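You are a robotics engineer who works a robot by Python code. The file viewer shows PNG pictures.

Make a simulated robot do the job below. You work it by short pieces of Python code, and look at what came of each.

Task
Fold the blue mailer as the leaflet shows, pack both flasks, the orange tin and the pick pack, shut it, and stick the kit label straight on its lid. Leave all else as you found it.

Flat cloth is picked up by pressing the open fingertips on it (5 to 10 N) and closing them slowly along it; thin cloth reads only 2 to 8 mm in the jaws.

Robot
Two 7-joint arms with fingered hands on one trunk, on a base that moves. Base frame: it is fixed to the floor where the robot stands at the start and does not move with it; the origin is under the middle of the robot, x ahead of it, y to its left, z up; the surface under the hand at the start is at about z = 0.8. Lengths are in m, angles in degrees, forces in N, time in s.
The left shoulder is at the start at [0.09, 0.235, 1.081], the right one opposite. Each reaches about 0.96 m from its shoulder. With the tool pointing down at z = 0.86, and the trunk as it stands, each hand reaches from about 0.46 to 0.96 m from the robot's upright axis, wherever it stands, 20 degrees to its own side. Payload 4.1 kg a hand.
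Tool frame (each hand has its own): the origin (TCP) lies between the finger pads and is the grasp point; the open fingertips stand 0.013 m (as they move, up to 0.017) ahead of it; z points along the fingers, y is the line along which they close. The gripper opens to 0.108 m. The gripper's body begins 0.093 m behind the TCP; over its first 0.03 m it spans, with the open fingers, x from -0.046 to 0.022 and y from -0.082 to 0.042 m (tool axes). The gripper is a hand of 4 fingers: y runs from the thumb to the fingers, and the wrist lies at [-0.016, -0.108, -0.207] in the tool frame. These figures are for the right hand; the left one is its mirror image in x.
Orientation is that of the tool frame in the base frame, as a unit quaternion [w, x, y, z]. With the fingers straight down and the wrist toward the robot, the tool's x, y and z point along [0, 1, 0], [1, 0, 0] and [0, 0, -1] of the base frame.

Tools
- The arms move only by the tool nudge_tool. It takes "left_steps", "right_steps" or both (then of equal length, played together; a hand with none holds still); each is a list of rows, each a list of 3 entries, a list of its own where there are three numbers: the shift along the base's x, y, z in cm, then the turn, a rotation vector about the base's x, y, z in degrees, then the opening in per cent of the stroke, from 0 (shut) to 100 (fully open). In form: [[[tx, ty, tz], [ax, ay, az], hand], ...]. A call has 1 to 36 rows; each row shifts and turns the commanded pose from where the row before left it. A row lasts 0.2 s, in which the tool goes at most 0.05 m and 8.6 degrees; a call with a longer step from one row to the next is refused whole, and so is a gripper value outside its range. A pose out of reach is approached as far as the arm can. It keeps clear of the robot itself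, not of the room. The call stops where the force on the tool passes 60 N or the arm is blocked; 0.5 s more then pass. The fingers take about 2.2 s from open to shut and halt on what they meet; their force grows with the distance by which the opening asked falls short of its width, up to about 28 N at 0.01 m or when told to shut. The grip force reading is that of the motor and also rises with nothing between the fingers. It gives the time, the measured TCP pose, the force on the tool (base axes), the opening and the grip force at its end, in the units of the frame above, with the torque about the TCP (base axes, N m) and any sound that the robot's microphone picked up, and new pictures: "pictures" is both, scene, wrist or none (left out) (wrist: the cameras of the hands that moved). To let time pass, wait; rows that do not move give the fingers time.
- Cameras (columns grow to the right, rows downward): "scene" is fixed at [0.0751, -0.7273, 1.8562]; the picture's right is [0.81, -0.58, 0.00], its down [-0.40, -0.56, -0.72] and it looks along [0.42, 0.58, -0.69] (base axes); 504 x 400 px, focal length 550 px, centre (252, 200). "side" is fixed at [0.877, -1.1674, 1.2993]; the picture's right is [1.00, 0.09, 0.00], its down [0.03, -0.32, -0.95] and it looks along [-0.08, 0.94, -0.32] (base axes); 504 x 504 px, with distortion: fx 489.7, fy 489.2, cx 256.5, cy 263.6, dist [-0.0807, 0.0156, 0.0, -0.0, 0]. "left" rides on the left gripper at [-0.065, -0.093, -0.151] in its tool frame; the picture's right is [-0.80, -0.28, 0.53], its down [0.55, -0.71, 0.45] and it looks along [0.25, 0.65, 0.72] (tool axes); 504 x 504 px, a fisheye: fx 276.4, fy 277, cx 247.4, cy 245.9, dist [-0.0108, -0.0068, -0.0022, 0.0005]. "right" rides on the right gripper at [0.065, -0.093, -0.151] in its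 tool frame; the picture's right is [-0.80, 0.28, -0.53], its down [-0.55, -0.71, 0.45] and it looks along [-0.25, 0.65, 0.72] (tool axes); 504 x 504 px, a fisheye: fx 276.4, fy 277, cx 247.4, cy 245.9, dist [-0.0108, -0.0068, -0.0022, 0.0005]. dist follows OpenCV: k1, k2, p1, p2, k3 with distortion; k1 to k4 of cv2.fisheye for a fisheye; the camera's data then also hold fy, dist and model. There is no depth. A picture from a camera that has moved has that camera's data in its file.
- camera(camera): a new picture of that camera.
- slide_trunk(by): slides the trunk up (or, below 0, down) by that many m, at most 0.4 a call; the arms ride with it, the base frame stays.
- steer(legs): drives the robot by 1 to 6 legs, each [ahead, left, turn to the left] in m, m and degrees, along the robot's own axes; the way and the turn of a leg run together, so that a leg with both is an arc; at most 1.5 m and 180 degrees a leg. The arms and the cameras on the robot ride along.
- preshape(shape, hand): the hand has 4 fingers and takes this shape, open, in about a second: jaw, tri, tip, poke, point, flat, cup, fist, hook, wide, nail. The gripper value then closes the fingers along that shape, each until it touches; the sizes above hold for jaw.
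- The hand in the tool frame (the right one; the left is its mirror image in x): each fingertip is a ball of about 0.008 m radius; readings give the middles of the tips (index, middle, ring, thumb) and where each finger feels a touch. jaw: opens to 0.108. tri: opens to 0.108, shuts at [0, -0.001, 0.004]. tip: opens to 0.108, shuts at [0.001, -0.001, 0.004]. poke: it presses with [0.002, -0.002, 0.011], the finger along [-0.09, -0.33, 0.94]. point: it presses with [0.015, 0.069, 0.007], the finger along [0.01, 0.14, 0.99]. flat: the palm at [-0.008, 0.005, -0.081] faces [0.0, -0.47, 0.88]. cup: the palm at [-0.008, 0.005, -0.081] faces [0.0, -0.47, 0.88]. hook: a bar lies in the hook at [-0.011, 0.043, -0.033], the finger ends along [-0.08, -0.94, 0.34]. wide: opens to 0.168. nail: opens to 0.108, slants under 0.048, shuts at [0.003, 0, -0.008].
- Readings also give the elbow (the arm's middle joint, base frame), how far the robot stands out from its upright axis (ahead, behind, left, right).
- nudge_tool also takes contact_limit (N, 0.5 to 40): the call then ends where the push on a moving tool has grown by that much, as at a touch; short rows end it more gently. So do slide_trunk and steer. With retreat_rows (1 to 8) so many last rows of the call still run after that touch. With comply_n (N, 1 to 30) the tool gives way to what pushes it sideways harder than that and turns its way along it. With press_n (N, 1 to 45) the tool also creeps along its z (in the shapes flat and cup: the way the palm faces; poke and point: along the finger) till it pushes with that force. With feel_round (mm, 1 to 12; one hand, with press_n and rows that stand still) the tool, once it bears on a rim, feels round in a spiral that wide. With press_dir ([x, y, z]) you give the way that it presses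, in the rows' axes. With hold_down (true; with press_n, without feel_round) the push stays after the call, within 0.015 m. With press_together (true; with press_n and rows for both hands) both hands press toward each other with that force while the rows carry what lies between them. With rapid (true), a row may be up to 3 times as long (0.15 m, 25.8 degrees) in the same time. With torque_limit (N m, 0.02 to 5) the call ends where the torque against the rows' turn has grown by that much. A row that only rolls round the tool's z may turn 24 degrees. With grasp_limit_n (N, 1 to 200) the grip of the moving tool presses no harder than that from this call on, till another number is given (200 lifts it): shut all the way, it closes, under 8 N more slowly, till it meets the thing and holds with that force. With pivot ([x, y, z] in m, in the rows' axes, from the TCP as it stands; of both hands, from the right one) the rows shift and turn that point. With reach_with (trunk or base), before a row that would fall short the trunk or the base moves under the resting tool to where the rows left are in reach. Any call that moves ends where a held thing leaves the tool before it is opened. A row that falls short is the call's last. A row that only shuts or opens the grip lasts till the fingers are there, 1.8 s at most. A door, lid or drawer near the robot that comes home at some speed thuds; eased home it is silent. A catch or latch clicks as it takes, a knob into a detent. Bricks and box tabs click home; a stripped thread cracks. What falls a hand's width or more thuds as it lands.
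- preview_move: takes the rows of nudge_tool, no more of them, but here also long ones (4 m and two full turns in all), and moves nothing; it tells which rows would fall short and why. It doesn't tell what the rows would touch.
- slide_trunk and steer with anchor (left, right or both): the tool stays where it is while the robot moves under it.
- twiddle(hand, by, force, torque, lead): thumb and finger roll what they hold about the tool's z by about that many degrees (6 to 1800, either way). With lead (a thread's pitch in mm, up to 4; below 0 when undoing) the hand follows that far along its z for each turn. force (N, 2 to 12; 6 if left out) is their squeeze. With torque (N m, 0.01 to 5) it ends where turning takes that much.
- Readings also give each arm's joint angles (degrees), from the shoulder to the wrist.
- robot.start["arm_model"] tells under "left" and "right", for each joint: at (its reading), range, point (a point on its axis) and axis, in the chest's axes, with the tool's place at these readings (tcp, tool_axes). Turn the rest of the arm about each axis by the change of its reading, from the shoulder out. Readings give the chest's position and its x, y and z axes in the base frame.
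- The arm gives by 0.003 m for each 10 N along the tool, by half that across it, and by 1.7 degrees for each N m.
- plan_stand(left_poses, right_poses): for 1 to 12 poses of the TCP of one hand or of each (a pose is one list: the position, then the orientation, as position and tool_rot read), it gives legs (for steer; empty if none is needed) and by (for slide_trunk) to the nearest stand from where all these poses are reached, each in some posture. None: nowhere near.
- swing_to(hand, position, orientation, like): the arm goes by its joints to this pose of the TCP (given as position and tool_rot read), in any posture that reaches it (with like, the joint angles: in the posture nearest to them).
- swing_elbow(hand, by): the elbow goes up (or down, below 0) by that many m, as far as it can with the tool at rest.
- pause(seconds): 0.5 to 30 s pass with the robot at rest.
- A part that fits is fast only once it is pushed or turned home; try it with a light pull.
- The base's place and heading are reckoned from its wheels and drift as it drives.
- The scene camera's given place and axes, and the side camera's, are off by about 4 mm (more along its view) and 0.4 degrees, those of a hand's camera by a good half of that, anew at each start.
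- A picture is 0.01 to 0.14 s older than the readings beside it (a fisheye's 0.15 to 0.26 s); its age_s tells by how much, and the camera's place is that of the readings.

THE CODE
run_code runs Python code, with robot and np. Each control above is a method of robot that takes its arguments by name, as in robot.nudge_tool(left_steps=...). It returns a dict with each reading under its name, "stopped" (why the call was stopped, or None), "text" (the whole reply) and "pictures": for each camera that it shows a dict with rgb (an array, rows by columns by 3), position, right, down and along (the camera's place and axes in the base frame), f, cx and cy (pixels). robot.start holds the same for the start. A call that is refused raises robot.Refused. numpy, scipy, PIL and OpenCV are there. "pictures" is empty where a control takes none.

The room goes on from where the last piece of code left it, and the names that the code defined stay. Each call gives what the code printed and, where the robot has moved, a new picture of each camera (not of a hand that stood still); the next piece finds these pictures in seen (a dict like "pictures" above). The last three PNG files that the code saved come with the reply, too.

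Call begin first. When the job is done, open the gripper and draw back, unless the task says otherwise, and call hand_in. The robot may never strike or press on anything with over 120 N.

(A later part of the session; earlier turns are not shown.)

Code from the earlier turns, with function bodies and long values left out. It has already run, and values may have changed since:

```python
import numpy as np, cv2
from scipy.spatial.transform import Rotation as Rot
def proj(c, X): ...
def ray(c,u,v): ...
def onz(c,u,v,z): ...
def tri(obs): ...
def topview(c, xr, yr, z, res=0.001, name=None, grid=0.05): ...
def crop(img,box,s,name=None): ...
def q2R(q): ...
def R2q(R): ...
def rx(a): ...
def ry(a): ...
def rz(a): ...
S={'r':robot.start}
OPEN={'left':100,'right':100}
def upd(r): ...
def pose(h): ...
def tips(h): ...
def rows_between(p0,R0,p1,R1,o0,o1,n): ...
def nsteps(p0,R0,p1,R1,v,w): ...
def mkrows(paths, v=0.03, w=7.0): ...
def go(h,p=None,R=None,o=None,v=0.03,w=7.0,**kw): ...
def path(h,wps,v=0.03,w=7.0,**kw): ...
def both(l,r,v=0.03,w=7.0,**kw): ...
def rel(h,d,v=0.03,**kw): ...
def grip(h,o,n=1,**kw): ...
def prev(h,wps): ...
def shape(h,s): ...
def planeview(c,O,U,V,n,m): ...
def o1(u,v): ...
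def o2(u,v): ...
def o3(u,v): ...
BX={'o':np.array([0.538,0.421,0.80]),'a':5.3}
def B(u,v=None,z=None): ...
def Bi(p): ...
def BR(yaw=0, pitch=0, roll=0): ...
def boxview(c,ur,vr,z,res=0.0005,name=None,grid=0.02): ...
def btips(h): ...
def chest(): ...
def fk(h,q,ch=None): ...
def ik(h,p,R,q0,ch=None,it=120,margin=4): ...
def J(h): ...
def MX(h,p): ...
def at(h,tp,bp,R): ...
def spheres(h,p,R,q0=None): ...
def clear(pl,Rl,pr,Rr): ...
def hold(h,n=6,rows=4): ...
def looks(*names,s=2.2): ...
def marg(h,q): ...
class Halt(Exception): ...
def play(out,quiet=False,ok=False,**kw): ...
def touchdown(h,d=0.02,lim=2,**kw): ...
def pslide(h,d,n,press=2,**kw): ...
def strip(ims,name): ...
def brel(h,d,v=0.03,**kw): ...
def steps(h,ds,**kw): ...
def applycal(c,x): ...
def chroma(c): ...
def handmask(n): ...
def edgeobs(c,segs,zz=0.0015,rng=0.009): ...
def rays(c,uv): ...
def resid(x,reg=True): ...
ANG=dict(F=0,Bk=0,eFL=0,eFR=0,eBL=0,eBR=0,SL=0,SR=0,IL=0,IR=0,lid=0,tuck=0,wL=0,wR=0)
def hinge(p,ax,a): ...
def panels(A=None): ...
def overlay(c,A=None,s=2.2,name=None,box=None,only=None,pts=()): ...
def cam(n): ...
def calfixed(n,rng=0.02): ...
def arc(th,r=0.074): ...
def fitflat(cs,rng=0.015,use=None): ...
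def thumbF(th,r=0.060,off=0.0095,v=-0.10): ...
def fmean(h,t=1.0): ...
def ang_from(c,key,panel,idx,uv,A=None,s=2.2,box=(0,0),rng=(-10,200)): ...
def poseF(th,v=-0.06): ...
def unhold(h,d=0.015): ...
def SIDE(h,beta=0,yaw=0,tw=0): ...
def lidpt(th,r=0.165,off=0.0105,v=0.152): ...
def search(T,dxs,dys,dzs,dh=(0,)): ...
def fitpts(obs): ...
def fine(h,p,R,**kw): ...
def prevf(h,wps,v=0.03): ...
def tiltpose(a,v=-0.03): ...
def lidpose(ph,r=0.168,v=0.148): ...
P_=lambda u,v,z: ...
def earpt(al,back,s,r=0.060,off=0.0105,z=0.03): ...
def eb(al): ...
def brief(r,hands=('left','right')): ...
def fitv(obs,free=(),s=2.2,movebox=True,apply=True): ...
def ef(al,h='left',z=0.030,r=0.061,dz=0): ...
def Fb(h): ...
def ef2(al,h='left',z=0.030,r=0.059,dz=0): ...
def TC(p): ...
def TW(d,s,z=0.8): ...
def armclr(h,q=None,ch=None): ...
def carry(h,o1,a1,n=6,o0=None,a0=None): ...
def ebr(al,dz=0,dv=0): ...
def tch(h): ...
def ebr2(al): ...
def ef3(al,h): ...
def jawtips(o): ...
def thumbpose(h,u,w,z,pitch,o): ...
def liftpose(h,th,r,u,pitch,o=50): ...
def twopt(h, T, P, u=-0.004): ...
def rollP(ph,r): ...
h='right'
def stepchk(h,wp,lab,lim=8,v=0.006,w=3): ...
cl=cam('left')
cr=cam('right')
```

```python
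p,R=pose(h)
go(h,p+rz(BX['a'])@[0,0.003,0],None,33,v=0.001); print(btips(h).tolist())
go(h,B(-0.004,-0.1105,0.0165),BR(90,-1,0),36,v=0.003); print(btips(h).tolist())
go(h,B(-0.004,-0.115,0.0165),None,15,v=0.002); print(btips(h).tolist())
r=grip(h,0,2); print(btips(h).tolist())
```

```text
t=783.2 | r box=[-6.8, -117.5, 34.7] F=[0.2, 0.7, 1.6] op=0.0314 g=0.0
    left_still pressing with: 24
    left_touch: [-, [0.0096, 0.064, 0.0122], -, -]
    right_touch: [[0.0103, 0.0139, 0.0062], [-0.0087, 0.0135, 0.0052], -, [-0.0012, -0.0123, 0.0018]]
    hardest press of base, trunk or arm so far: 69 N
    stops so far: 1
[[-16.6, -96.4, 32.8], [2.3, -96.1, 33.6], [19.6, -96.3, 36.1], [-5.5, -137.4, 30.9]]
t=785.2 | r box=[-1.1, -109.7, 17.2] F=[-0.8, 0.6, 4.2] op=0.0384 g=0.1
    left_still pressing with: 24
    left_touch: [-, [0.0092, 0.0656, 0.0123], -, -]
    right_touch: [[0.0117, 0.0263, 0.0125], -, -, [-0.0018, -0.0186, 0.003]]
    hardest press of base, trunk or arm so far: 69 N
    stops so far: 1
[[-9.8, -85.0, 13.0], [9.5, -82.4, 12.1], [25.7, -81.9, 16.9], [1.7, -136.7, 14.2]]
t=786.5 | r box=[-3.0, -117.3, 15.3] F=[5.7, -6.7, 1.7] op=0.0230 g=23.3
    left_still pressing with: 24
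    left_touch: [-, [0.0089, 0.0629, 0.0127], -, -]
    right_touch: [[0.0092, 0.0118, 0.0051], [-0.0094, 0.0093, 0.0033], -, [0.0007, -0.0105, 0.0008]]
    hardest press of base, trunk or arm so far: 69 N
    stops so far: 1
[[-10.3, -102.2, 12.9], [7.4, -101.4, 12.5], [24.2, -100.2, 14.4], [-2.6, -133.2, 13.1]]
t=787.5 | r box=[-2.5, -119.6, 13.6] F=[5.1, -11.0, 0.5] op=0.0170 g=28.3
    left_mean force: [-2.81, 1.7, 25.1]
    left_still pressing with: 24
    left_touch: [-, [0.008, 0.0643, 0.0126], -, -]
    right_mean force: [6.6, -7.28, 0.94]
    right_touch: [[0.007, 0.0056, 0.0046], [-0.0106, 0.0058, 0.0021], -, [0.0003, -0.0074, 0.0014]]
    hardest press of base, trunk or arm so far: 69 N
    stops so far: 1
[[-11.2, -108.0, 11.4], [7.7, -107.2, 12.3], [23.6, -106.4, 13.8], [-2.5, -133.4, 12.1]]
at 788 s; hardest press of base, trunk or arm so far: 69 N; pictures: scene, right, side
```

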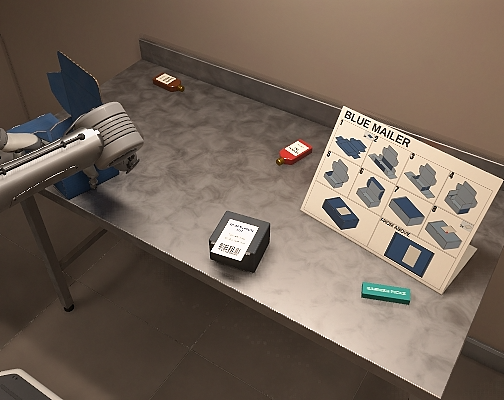

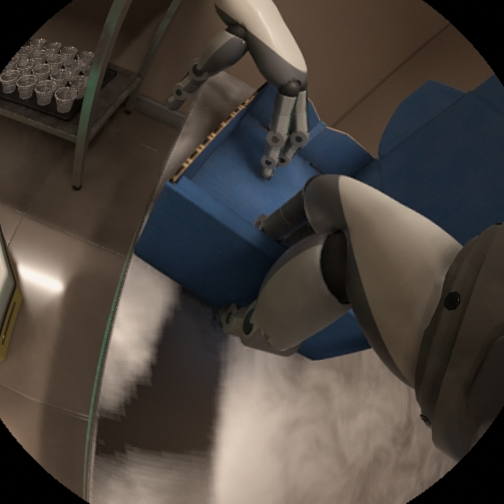

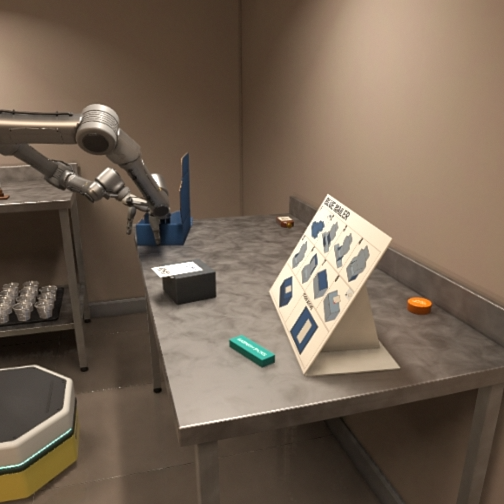

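```python
for k in range(3):
    r=brel(h,[0.0005 if k==0 else 0,-0.0018,0],v=0.001); print(btips(h).tolist())
    if 'click' in r['text'] or Fb(h)[1]>6: break
```

```text
t=788.4 | r box=[-3.3, -120.8, 12.8] F=[4.2, -9.2, 1.4] op=0.0134 g=27.8
    left_still pressing with: 24
    left_touch: [-, [0.008, 0.0636, 0.0117], -, -]
    right_touch: [[0.008, 0.0043, 0.0028], [-0.0101, 0.0041, 0.002], -, [0.0003, -0.0048, 0.0015]]
    hardest press of base, trunk or arm so far: 69 N
    stops so far: 1
[[-11.2, -112.5, 10.1], [7.1, -111.1, 10.8], [24.3, -108.9, 12.3], [-4.0, -131.9, 11.4]]
t=789.4 | r box=[-2.3, -121.0, 14.6] F=[3.8, -4.7, 0.5] op=0.0106 g=27.6
    left_still pressing with: 24
    left_touch: [-, [0.0089, 0.064, 0.0123], -, -]
    right_touch: [[0.0084, 0.0042, 0.0035], [-0.0103, 0.0041, 0.0018], [-0.0269, 0.0025, 0.0004], [0.0009, -0.0061, 0.0003]]
    hardest press of base, trunk or arm so far: 69 N
    stops so far: 1
[[-9.5, -111.4, 11.7], [8.1, -112.3, 13.1], [24.1, -112.2, 14.9], [-3.0, -132.1, 13.2]]
t=790.3 | r box=[-2.4, -121.4, 14.6] F=[3.9, -1.9, 0.2] op=0.0106 g=27.8
    left_still pressing with: 24
    left_touch: [-, [0.0091, 0.064, 0.0131], -, -]
    right_touch: [[0.0079, 0.0052, 0.0056], [-0.0104, 0.0042, 0.0024], [-0.0263, 0.0036, -0.0001], [0.0014, -0.0051, 0.0014]]
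    hardest press of base, trunk or arm so far: 69 N
    stops so far: 1
[[-9.6, -111.8, 11.8], [8.3, -110.5, 12.6], [24.0, -112.5, 14.8], [-3.0, -132.5, 13.2]]
at 790 s; hardest press of base, trunk or arm so far: 69 N; pictures: scene, right, side
```

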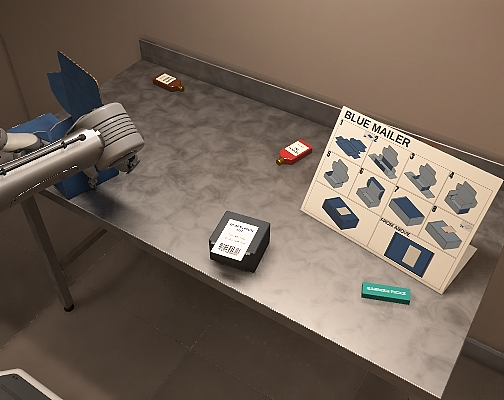

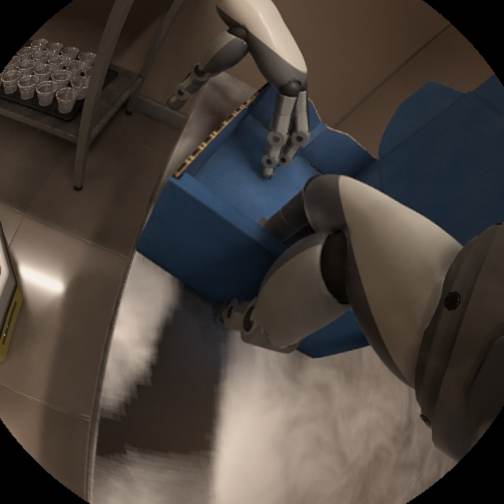

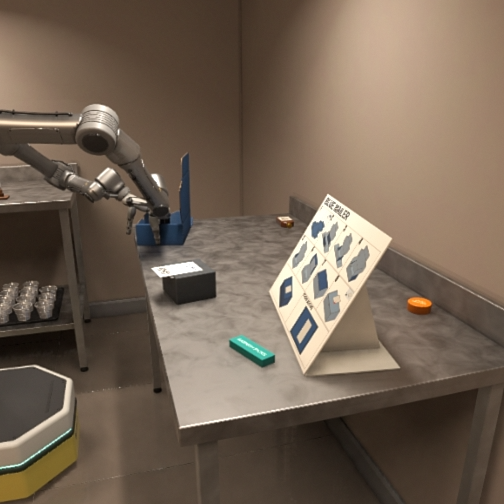

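```python
print(S['r']['text'][-600:]); print([k for k in S['r'].keys()])
go(h,pose(h)[0]+[0,0,0.002],None,25,v=0.001); print(btips(h).tolist())
go(h,pose(h)[0]+[0,0,0.01],None,45,v=0.004); print(btips(h).tolist())
brel(h,[0,0,0.10],v=0.015)
go(h,B(-0.03,-0.17,0.15),BR(40,10,0),100,v=0.02)
cl=cam('left'); cr=cam('right'); ANG['SR']=90; ANG['IR']=180; overlay(cl,name='a.png',only=['IR','SR']); overlay(cr,name='b.png',only=['IR','SR','base'])
```

```text
079, 0.0052, 0.0056], [-0.0104, 0.0042, 0.0024], [-0.0263, 0.0036, -0.0001], [0.0014, -0.0051, 0.0014]]
right_joint angles: [87.8, 33.3, -122.4, 78.4, -16.7, 15.3, 106.7]
right_elbow: [0.3462, 0.0986, 1.2239]
right joints allow a turn about the tool's z of: [200.0, -80.0]
trunk travel left (down, up): [-0.716, 0.224]
robot x, y, heading: [-0.201, 0.2273, 21.4]
stands out: [0.69, 0.289, 0.569, 0.402]
chest position: [-0.1969, 0.2301, 1.2087]
chest axes: [[0.9326, 0.3608, -0.0017], [-0.3608, 0.9326, -0.0001], [0.0015, 0.0007, 1.0]]
hardest press of base, trunk or arm so far: 69 N
stops so far: 1
['stopped', 'text', 'time', 'left_position', 'left_tool_rot', 'left_contact_force', 'left_torque', 'left_opening', 'left_grip_force', 'left_shape', 'left_fingertips', 'left_joint angles', 'left_elbow', 'right_position', 'right_tool_rot', 'right_contact_force', 'right_torque', 'right_opening', 'right_grip_force', 'right_shape', 'right_fingertips', 'right_joint angles', 'right_elbow', 'trunk travel left (down, up)', 'robot x, y, heading', 'stands out', 'chest position', 'chest axes', 'pictures', 'arm_model', "right joints allow a turn about the tool's z of", "left joints allow a turn about the tool's z of", 'left_touch', 'stopped in row 8 (left hand)', 'left_mean force', 'right_mean force', 'right hand out of reach, approached as far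 as the arm can', 'left_still pressing with', 'stopped in row 11 (left hand)', 'stopped in row 15 (right hand)', 'right_touch', 'stopped in row 16 (right hand)', 'stopped in row 6 (right hand)', 'stopped in row 5 (right hand)', 'stopped in row 11 (right hand)', 'stopped in row 12 (right hand)', 'stopped in row 10 (left hand)', 'stopped in row 6 (left hand)', 'stopped in row 7 (right hand)', 'stopped in row 7 (left hand)', 'stopped in row 2 (left hand)', 'right_still pressing with', 'the left forearm leant on something, up to 5 N', 'the left forearm leant on something, up to 69 N', 'hardest press of base, trunk or arm so far', 'stops so far', 'stopped in row 21 (left hand)', 'the left forearm leant on something, up to 27 N', 'the left forearm leant on something, up to 17 N', 'left hand out of reach, approached as far as the arm can']
t=791.2 | r box=[-5.7, -121.2, 16.6] F=[0.2, -0.0, -0.2] op=0.0200 g=0.2
    left_still pressing with: 24
    left_touch: [-, [0.0084, 0.064, 0.0117], -, -]
    heard: click, click
    hardest press of base, trunk or arm so far: 69 N
    stops so far: 1
[[-13.4, -109.5, 14.0], [4.6, -108.0, 14.1], [21.5, -107.5, 16.8], [-5.3, -136.2, 16.1]]
t=792.4 | r box=[-5.0, -121.8, 26.7] F=[0.6, -0.9, 0.0] op=0.0465 g=0.0
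    left_still pressing with: 24
    left_touch: [-, [0.0089, 0.0643, 0.0128], -, -]
    hardest press of base, trunk or arm so far: 69 N
    stops so far: 1
[[-13.7, -89.9, 22.3], [5.4, -90.5, 22.3], [21.6, -88.8, 25.8], [-1.9, -153.8, 24.0]]
t=794.3 | r box=[-3.9, -120.2, 126.6] F=[0.4, -0.6, -0.6] op=0.0472 g=0.1
    left_still pressing with: 24
    left_touch: [-, [0.0089, 0.0651, 0.0119], -, -]
    hardest press of base, trunk or arm so far: 69 N
    stops so far: 1
t=796.4 | r box=[-29.4, -171.1, 149.9] F=[-0.2, -0.1, 0.1] op=0.0951 g=0.1
    left_still pressing with: 24
    left_touch: [-, [0.0088, 0.0647, 0.0116], -, -]
    hardest press of base, trunk or arm so far: 69 N
    stops so far: 1
at 796 s; hardest press of base, trunk or arm so far: 69 N; pictures: scene, right, side, a.png, b.png
```

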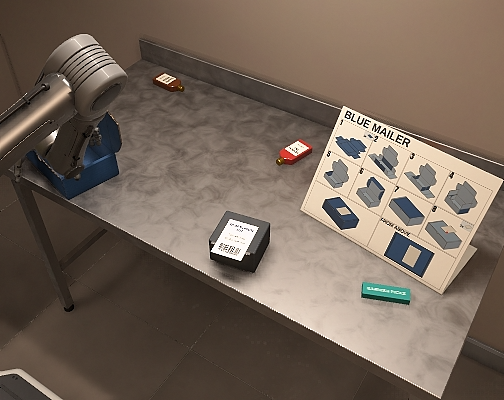

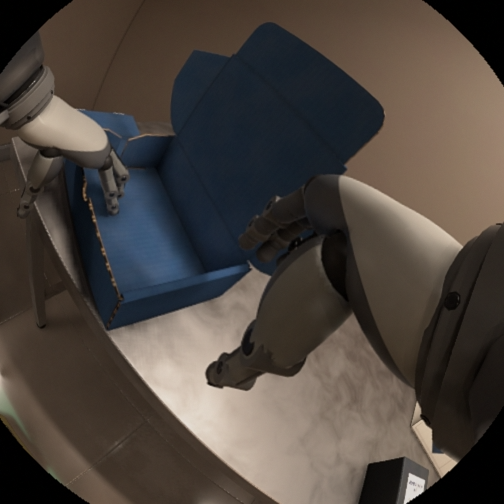

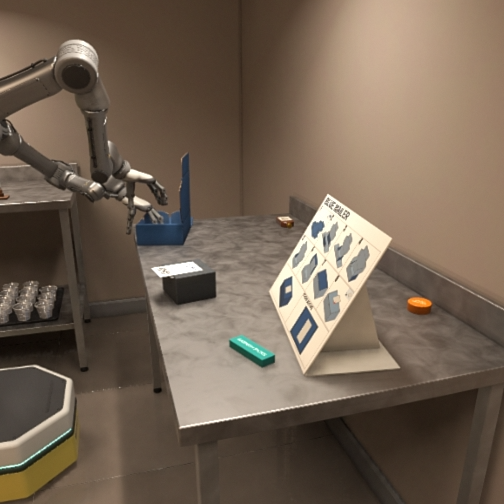

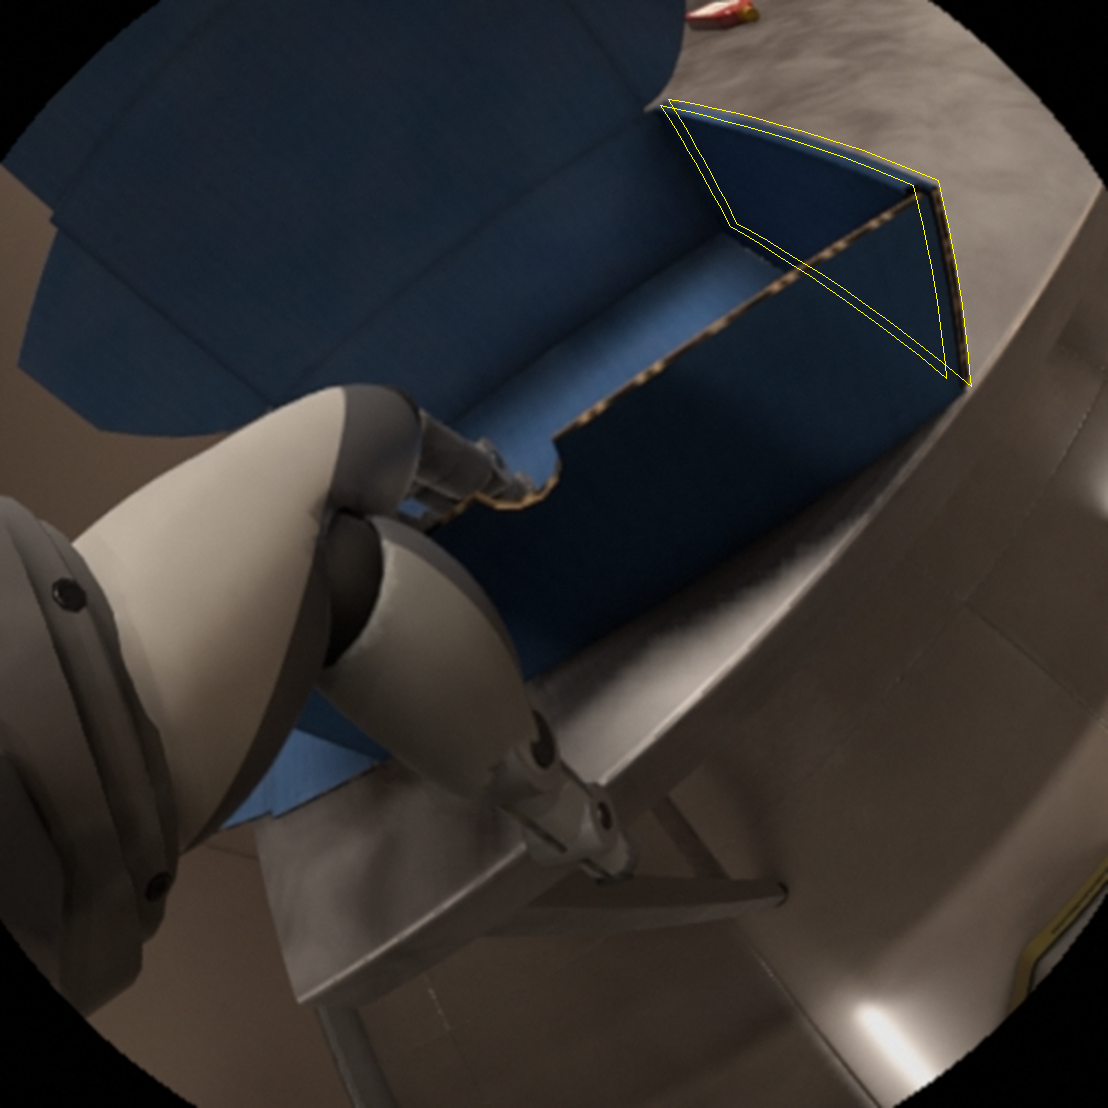

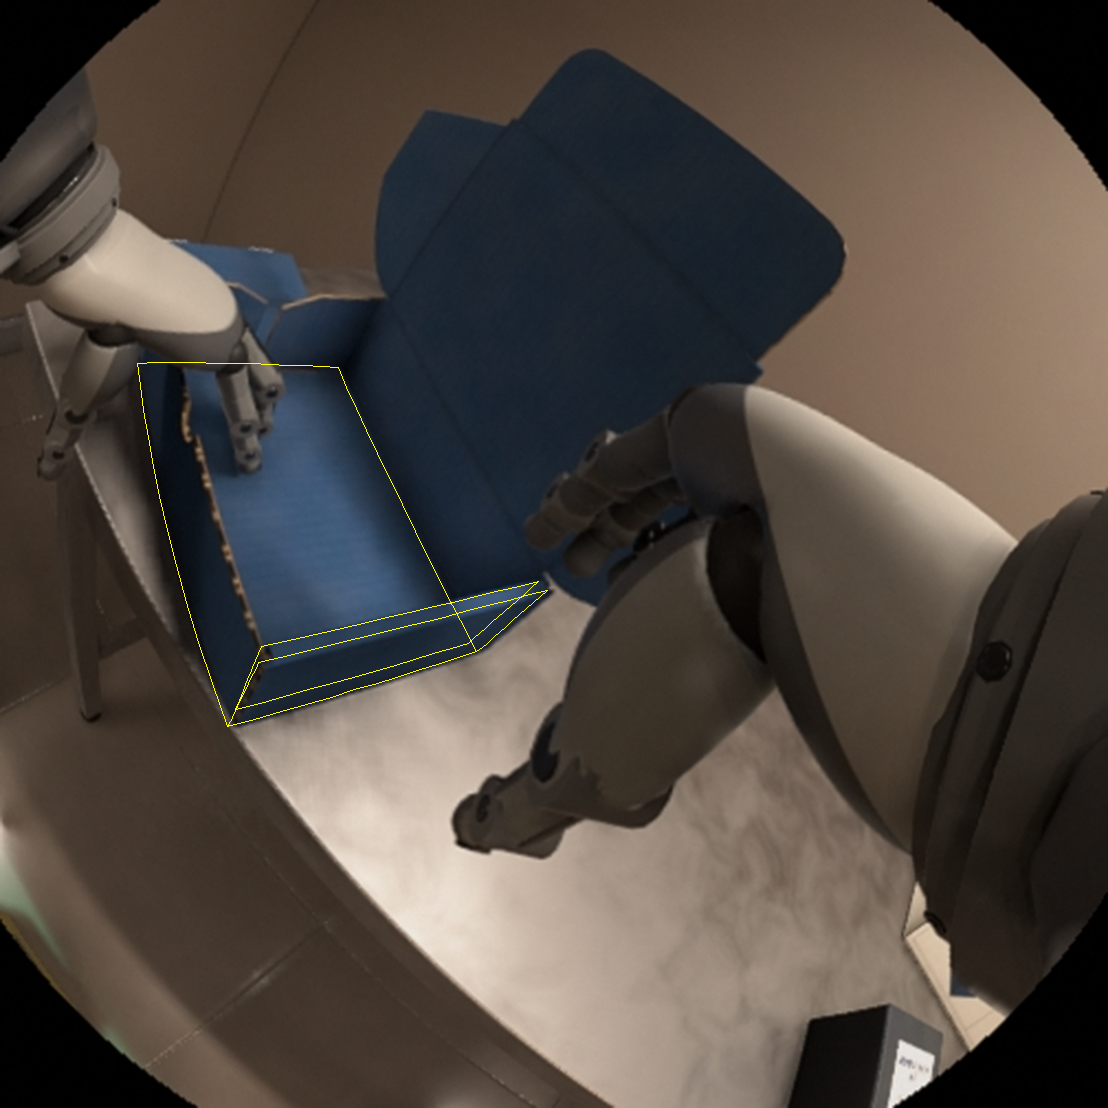

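```python
unhold('left',0.012)
path('left',[(B(-0.085,0.035,0.11),BR(0,5,0),None),(B(-0.10,0.19,0.16),BR(-5,15,0),None)],v=0.025,quiet=True); print(armclr('left'),TC(S['r']['left_elbow']),S['r']['left_elbow'][2])
upd(robot.swing_elbow(hand='right',by=float(1.05-S['r']['right_elbow'][2])))
Rp=BR(0,6,0)
go('right',B(-0.0815,0.0,0.12),Rp,60,v=0.025,quiet=True); clear(*pose('left'),*pose('right'))
go('right',B(-0.0815,0.0,0.06),Rp,60,v=0.012,quiet=True)
fine('right',B(-0.0815,0.0,0.040),Rp,v=0.006,quiet=True)
grip('right',14,2,quiet=True); grip('right',0,2,grasp_limit_n=18,quiet=True)
rel('right',[0,0,0.0015],v=0.001)
tg_o=TW(0.109,-0.005); tg_a=36.3
wp=carry('right',TW(0.125,-0.005),tg_a+7,n=6)
for k in range(0,6,2):
    path('right',wp[k:k+2],v=0.01,w=2,quiet=True); print(round(armclr('right'),3),np.round(Fb('right'),1))
BX['o']=TW(0.125,-0.005)+rz(tg_a+7)@[-0.0815,0,0]-rz(tg_a)@[-0.0815,0,0]; BX['a']=tg_a
go('left',B(-0.10,0.28,0.16),BR(-40,25,0),v=0.03,quiet=True)
cl=cam('left'); cr=cam('right'); overlay(cl,name='a.png'); overlay(cr,name='b.png')
```

```text
0.18621508152053673 [-0.35755937  0.71075898] 1.1433
gap 0.027 (np.int64(4), np.int64(4)) ik err 0.0001 0.0000 [ 28.  77. -41. 124.  39. -43.  47.] [  65.    5.  -72.   95.   21. -110.  103.]
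t=812.8 | r box=[-81.3, 0.5, 41.5] F=[0.1, -0.1, -1.3] op=0.0000 g=17.8
    right_touch: [[0.0082, -0.001, 0.0048], [-0.0095, -0.0015, 0.0027], [-0.0276, -0.0003, -0.0004], [0.0007, -0.0043, 0.0035]]
    hardest press of base, trunk or arm so far: 69 N
    stops so far: 1
0.205 [0.2 0.1 0. ]
0.199 [ 0.6  1.1 -0.6]
0.193 [ 1.1  1.1 -0.5]
at 824 s; hardest press of base, trunk or arm so far: 69 N; pictures: scene, right, left, side, a.png, b.png
```

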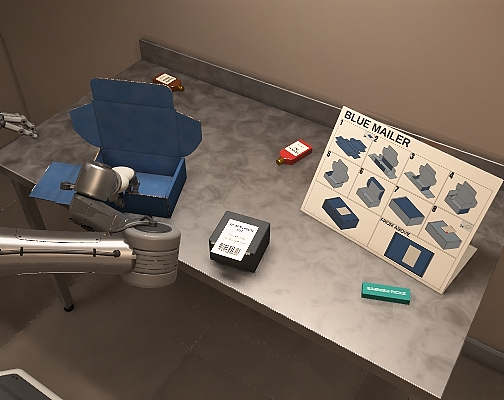

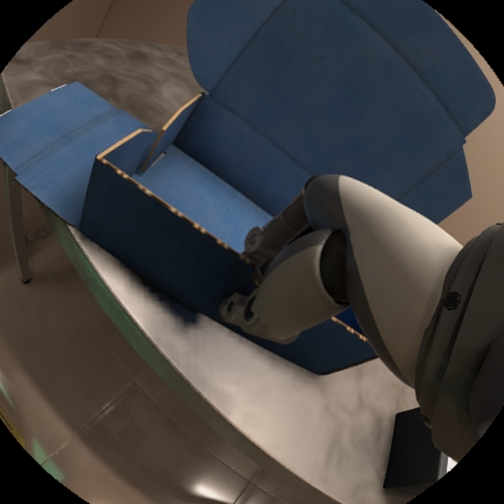

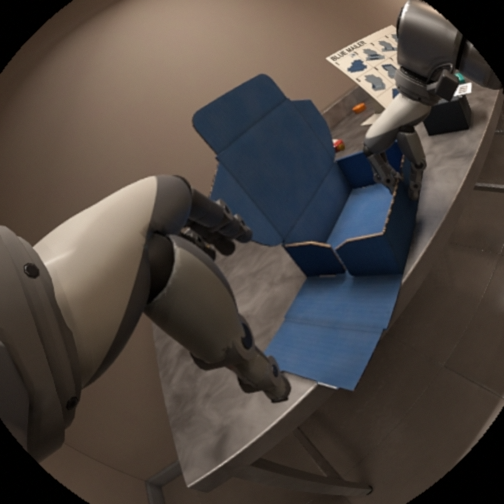

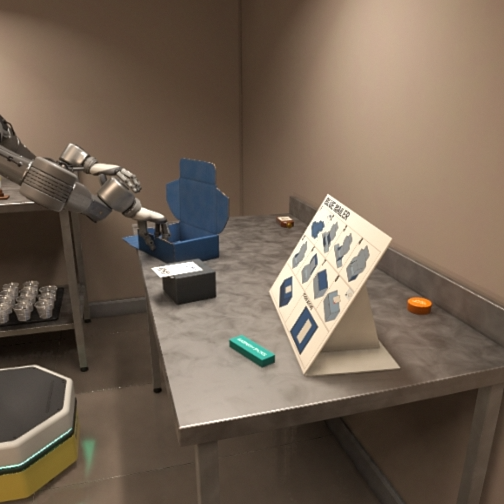

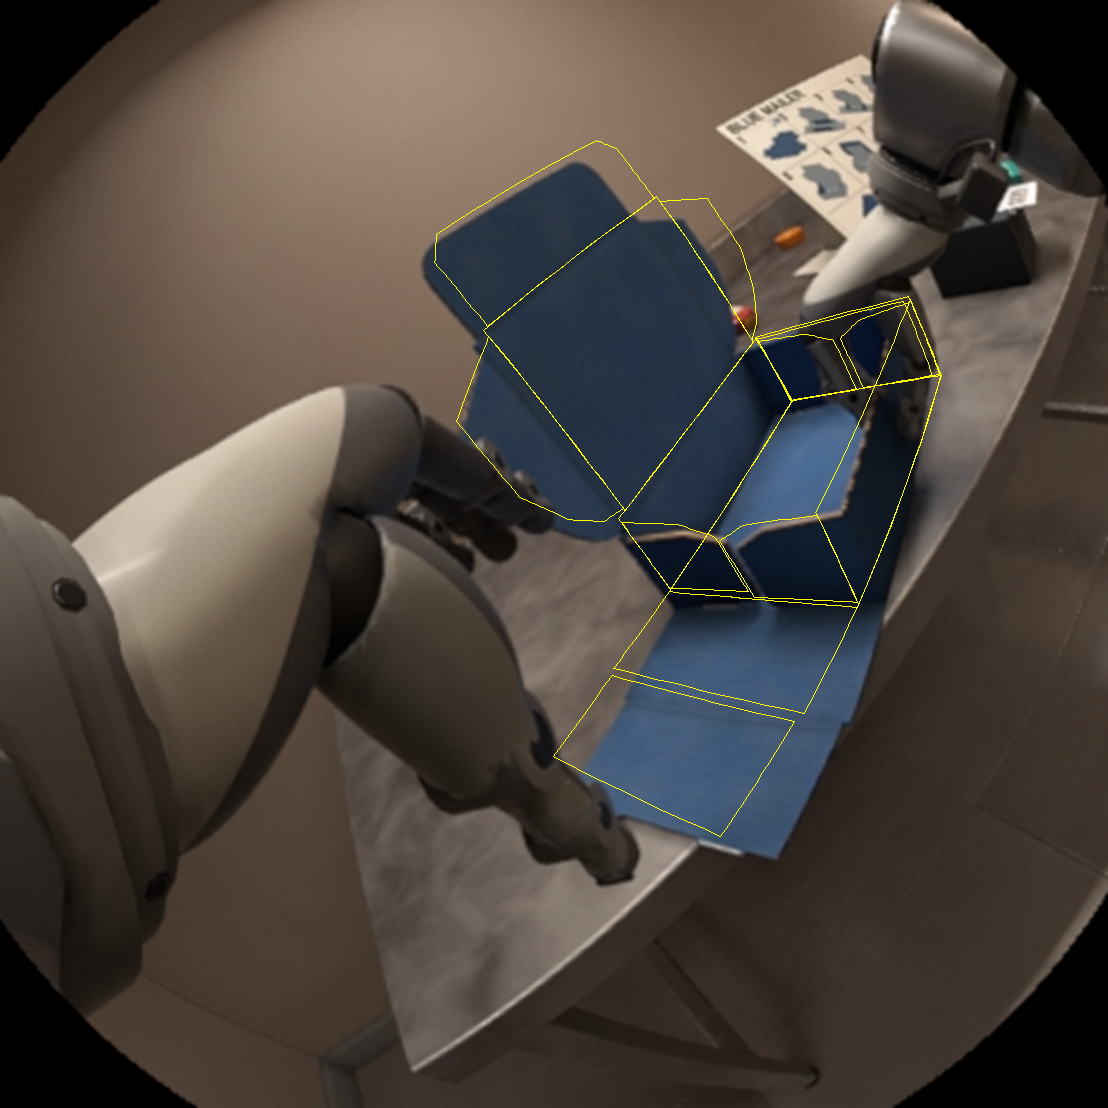

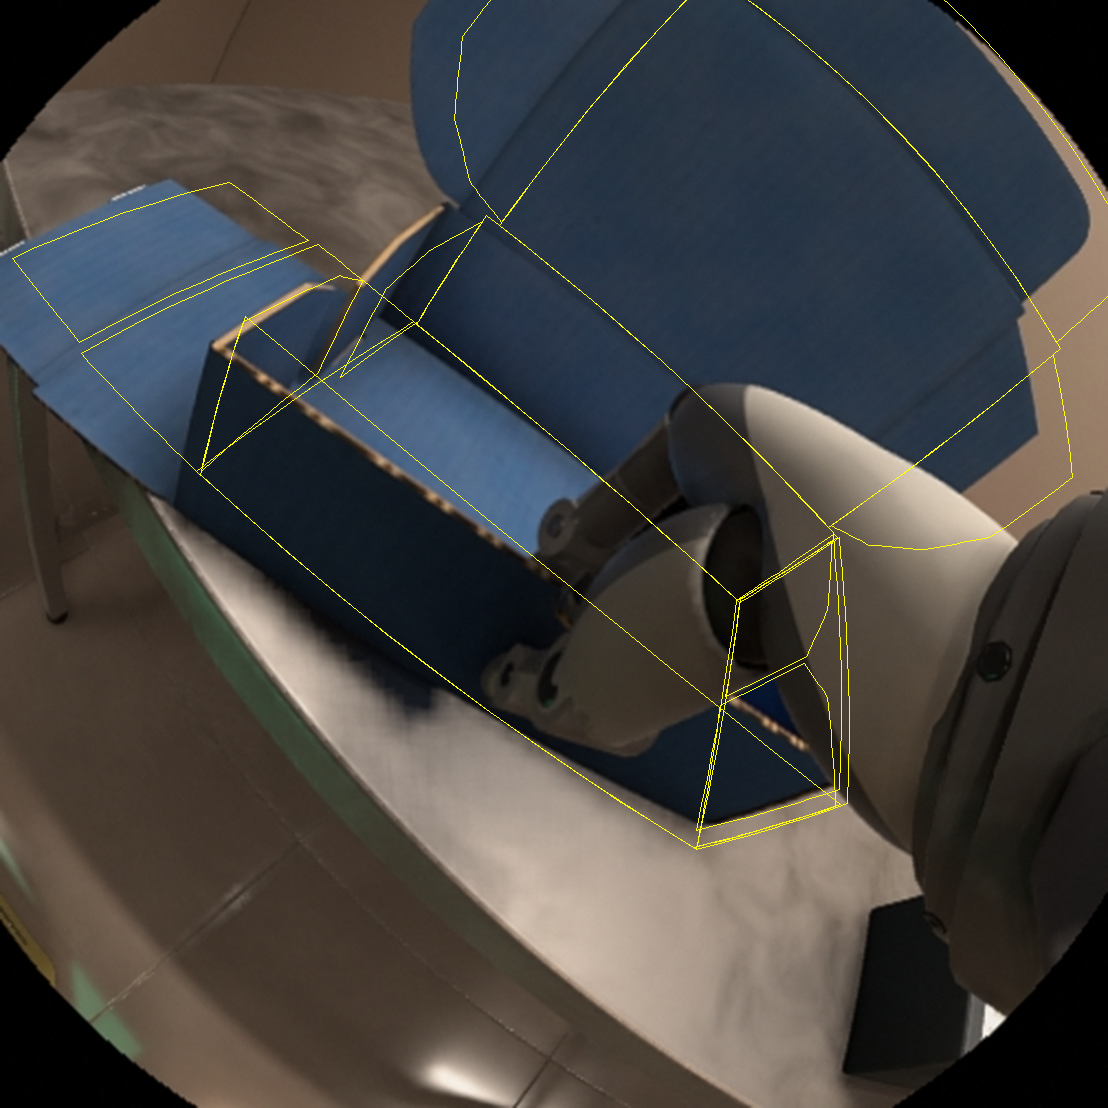

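```python
fitv([(cl,779,858,'IL',1),(cl,850,722,'SL',1),(cl,843,510,'F',1),(cl,622,538,'Bk',1),(cl,475,347,'lid',1),(cl,634,219,'lid',2),(cr,170,179,'IL',2),(cr,33,392,'SL',1),(cr,214,345,'F',1),(cr,447,203,'Bk',1),(cr,1023,314,'lid',2),(cl,684,220,'wR',4)],free=('F','Bk','lid'))
print(TC(BX['o']))
grip('right',40,2,quiet=True)
R=BR(0,0,0)
path('right',[(B(-0.083,-0.005,0.042),BR(0,4,0),70),(B(-0.088,-0.035,0.036),R,90),(B(-0.088,-0.035,0.023),R,100)],v=0.008,quiet=True)
touchdown('right',0.015,3,quiet=True); hold('right',24,rows=6); print(btips('right'))
go('left',B(-0.06,0.29,0.17),BR(-30,15,0),v=0.03,quiet=True)
cl=cam('left'); cr=cam('right'); overlay(cl,name='a.png'); overlay(cr,name='b.png')
```

```text
res [[2, -4], [0, -4], [-1, -2], [1, -5], [-4, -4], [-3, -5], [1, 5], [-1, -2], [-3, -3], [-1, -1], [4, -6], [-3, -5]]
move [-9.1  2.   6.3] {'F': np.float64(92.2), 'Bk': np.float64(89.5), 'lid': np.float64(-4.3)}
{'o': array([0.47629634, 0.37054841, 0.8       ]), 'a': np.float64(42.56207723488511)}
[ 0.12032273 -0.00925377]
t=829.7 | r box=[-88.8, -33.4, 15.0] F=[0.1, -0.1, 0.5] op=0.1054 g=0.1
    hardest press of base, trunk or arm so far: 69 N
    stops so far: 1
    stopped in row 6 (right hand): the force on the tool changed by as much as was asked
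t=831.4 | r box=[-85.9, -31.6, 12.6] F=[-6.8, -0.9, 25.1] op=0.1044 g=0.1
    left_mean force: [0.21, -0.11, 0.01]
    right_mean force: [-2.42, -2.96, 17.98]
    right_still pressing with: 24
    right_touch: [-, [-0.0087, 0.0618, 0.0125], -, [-0.0067, -0.0616, 0.0082]]
    hardest press of base, trunk or arm so far: 69 N
    stops so far: 1
[[ -24.   -22.6   11.6]
 [ -26.2  -42.3   12.2]
 [ -24.5  -60.3   15.7]
 [-147.2  -39.7    7.4]]
at 833 s; hardest press of base, trunk or arm so far: 69 N; pictures: scene, right, left, side, a.png, b.png
```

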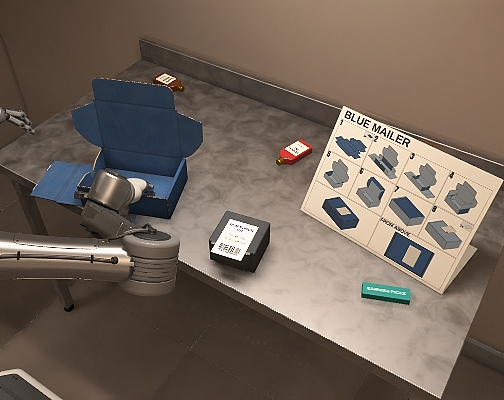

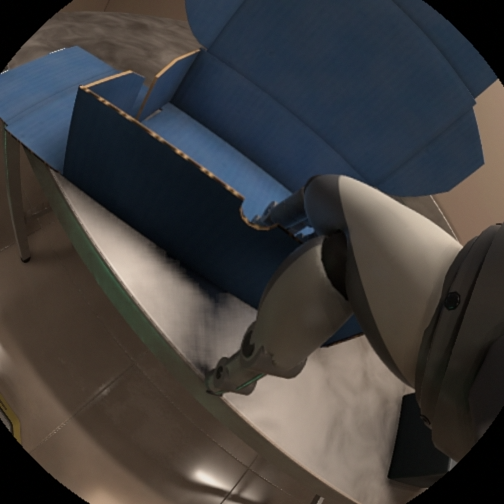

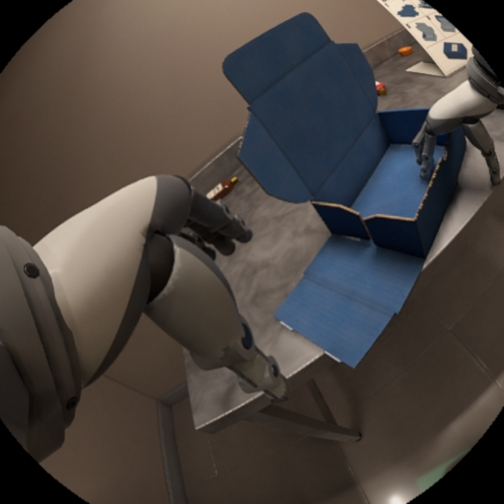

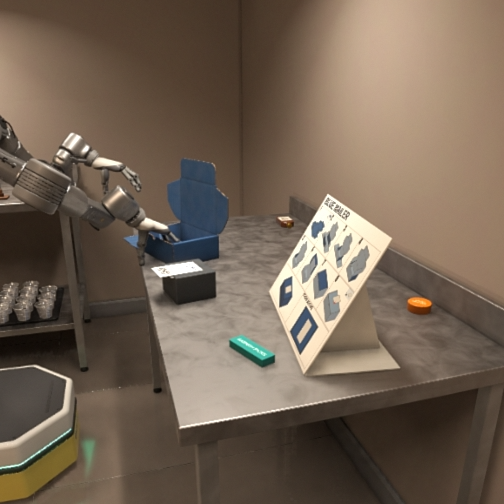

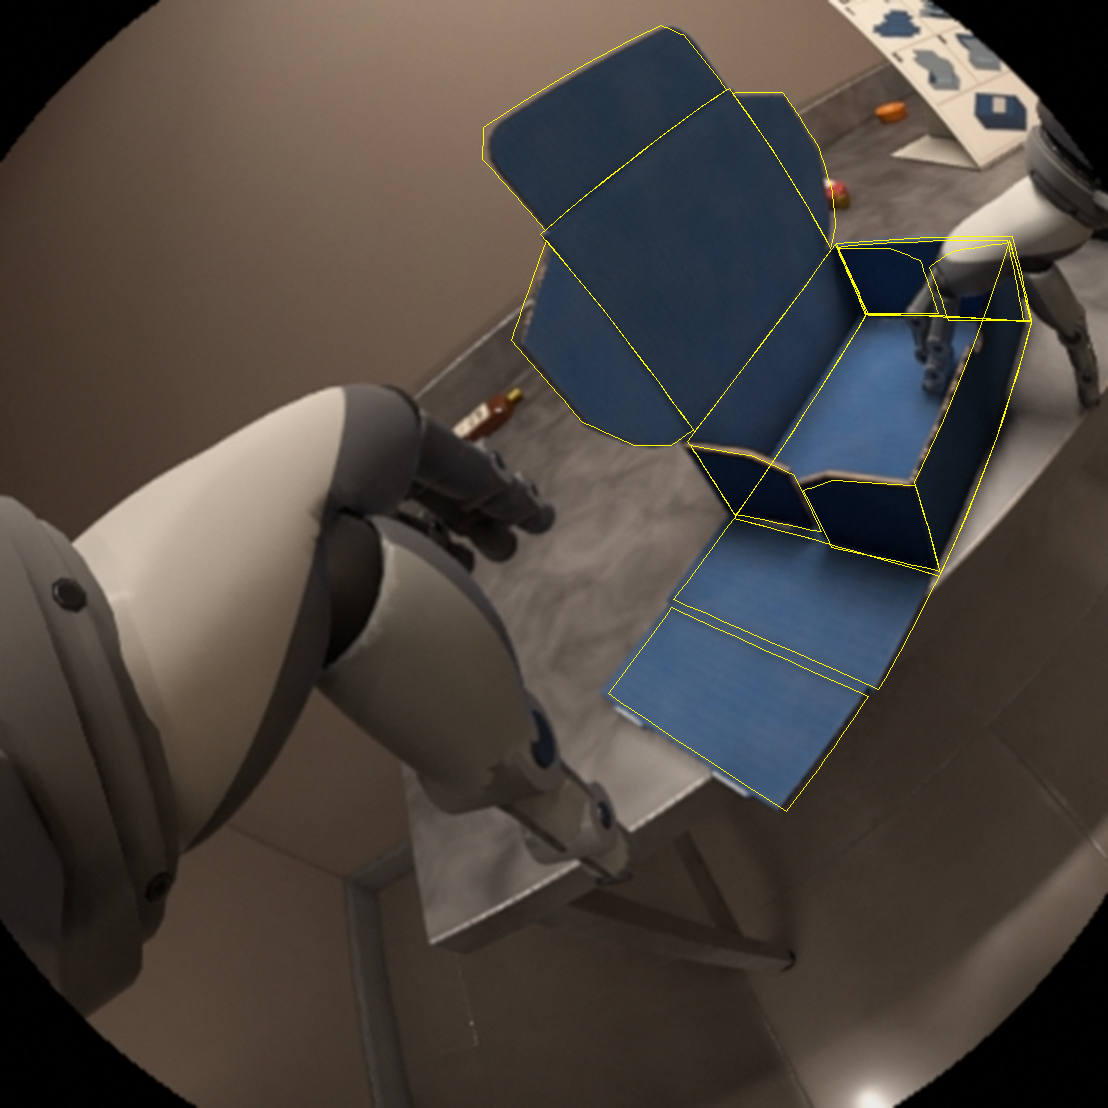

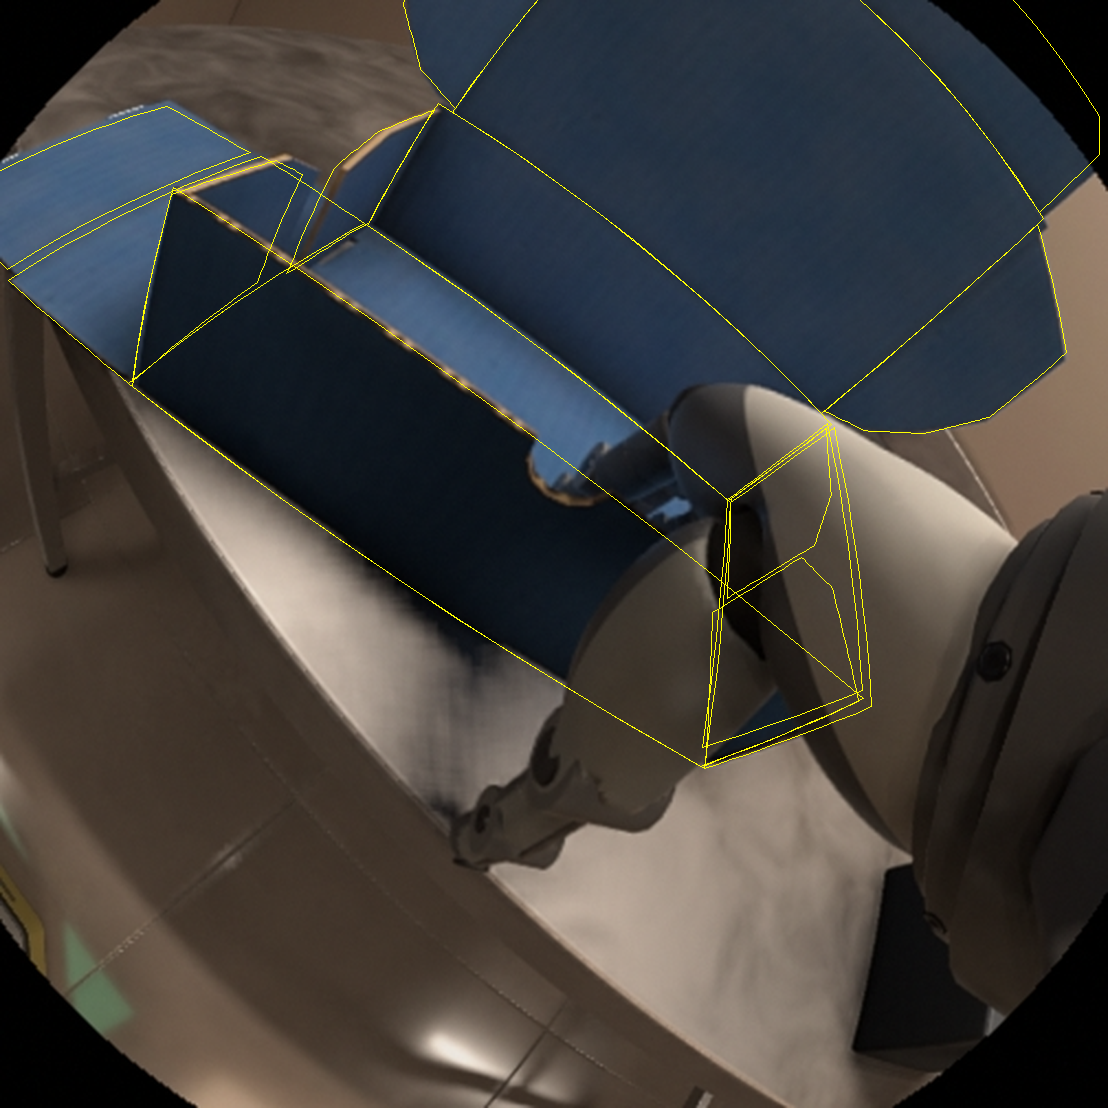

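```python
fitv([(cl,521,342,'wL',4),(cl,782,808,'IL',1),(cl,606,697,'IL',2),(cl,546,233,'lid',1),(cl,729,91,'lid',2),(cl,689,443,'Bk',1),(cl,914,481,'F',1),(cr,168,101,'IL',2),(cr,175,190,'F',1),(cr,441,103,'Bk',1),(cr,1047,227,'lid',2),(cr,1066,353,'wR',4)],free=('F','Bk','lid','wL'))
print(np.round(panels()['wL']*1000))
Rw=BR(0,50,0); IXJ=np.array([0.009,0.008,0.004])
def wpush(u,v=0.158,z=0.165): return (at('left',IXJ,[u,v,z],Rw),Rw,0)
clear(*wpush(0.09)[:2],*pose('right'))
go('left',*wpush(0.02,0.19),v=0.02,quiet=True); grip('left',0,1,quiet=True)
go('left',*wpush(0.045),v=0.01,quiet=True)
for u in (0.065,0.078,0.088):
    go('left',*wpush(u),v=0.004,quiet=True); print(btips('left').tolist(),np.round(Fb('left'),1),tch('left'))
brel('left',[-0.05,0.0,0],v=0.01,quiet=True)
go('left',B(-0.06,0.29,0.17),BR(-30,15,0),50,v=0.03,quiet=True)
cl=cam('left'); overlay(cl,dict(wL=0),name='a.png')
```

```text
res [[-1, -2], [2, 0], [-1, -4], [-1, -1], [3, -4], [-2, -1], [1, 0], [1, 4], [1, -1], [-4, 0], [-1, -8], [2, 0]]
move [4.  3.7 0.6] {'F': np.float64(88.8), 'Bk': np.float64(92.9), 'lid': np.float64(-5.5), 'wL': np.float64(16.7)}
{'o': array([0.4803438 , 0.37427307, 0.8       ]), 'a': np.float64(43.17996462720001)}
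[[ 78. 114.  79.]
 [ 71. 137.  88.]
 [ 65. 160. 112.]
 [ 62. 178. 148.]
 [ 64. 178. 208.]
 [ 85. 114. 231.]]
gap 0.067 (np.int64(4), np.int64(4)) ik err 0.0001 0.0000 [ 38.  16. -57.  92. -46. -89.  83.] [ 54.  58. -85. 113.  21. -48.  73.]
[[61.8, 156.1, 160.8], [57.4, 177.9, 159.7], [58.1, 193.7, 163.8], [55.1, 164.3, 158.0]] [ 0.2 -0.3  0.5] None
[[75.3, 156.7, 162.2], [70.6, 178.9, 159.6], [71.6, 194.3, 165.2], [68.7, 164.9, 159.4]] [-0.3 -0.6  0.6] None
[[86.0, 156.2, 159.9], [81.4, 178.4, 157.3], [82.4, 193.8, 162.9], [79.4, 164.4, 157.1]] [-0.9  0.9  0.9] None
at 849 s; hardest press of base, trunk or arm so far: 69 N; pictures: scene, left, side, a.png
```

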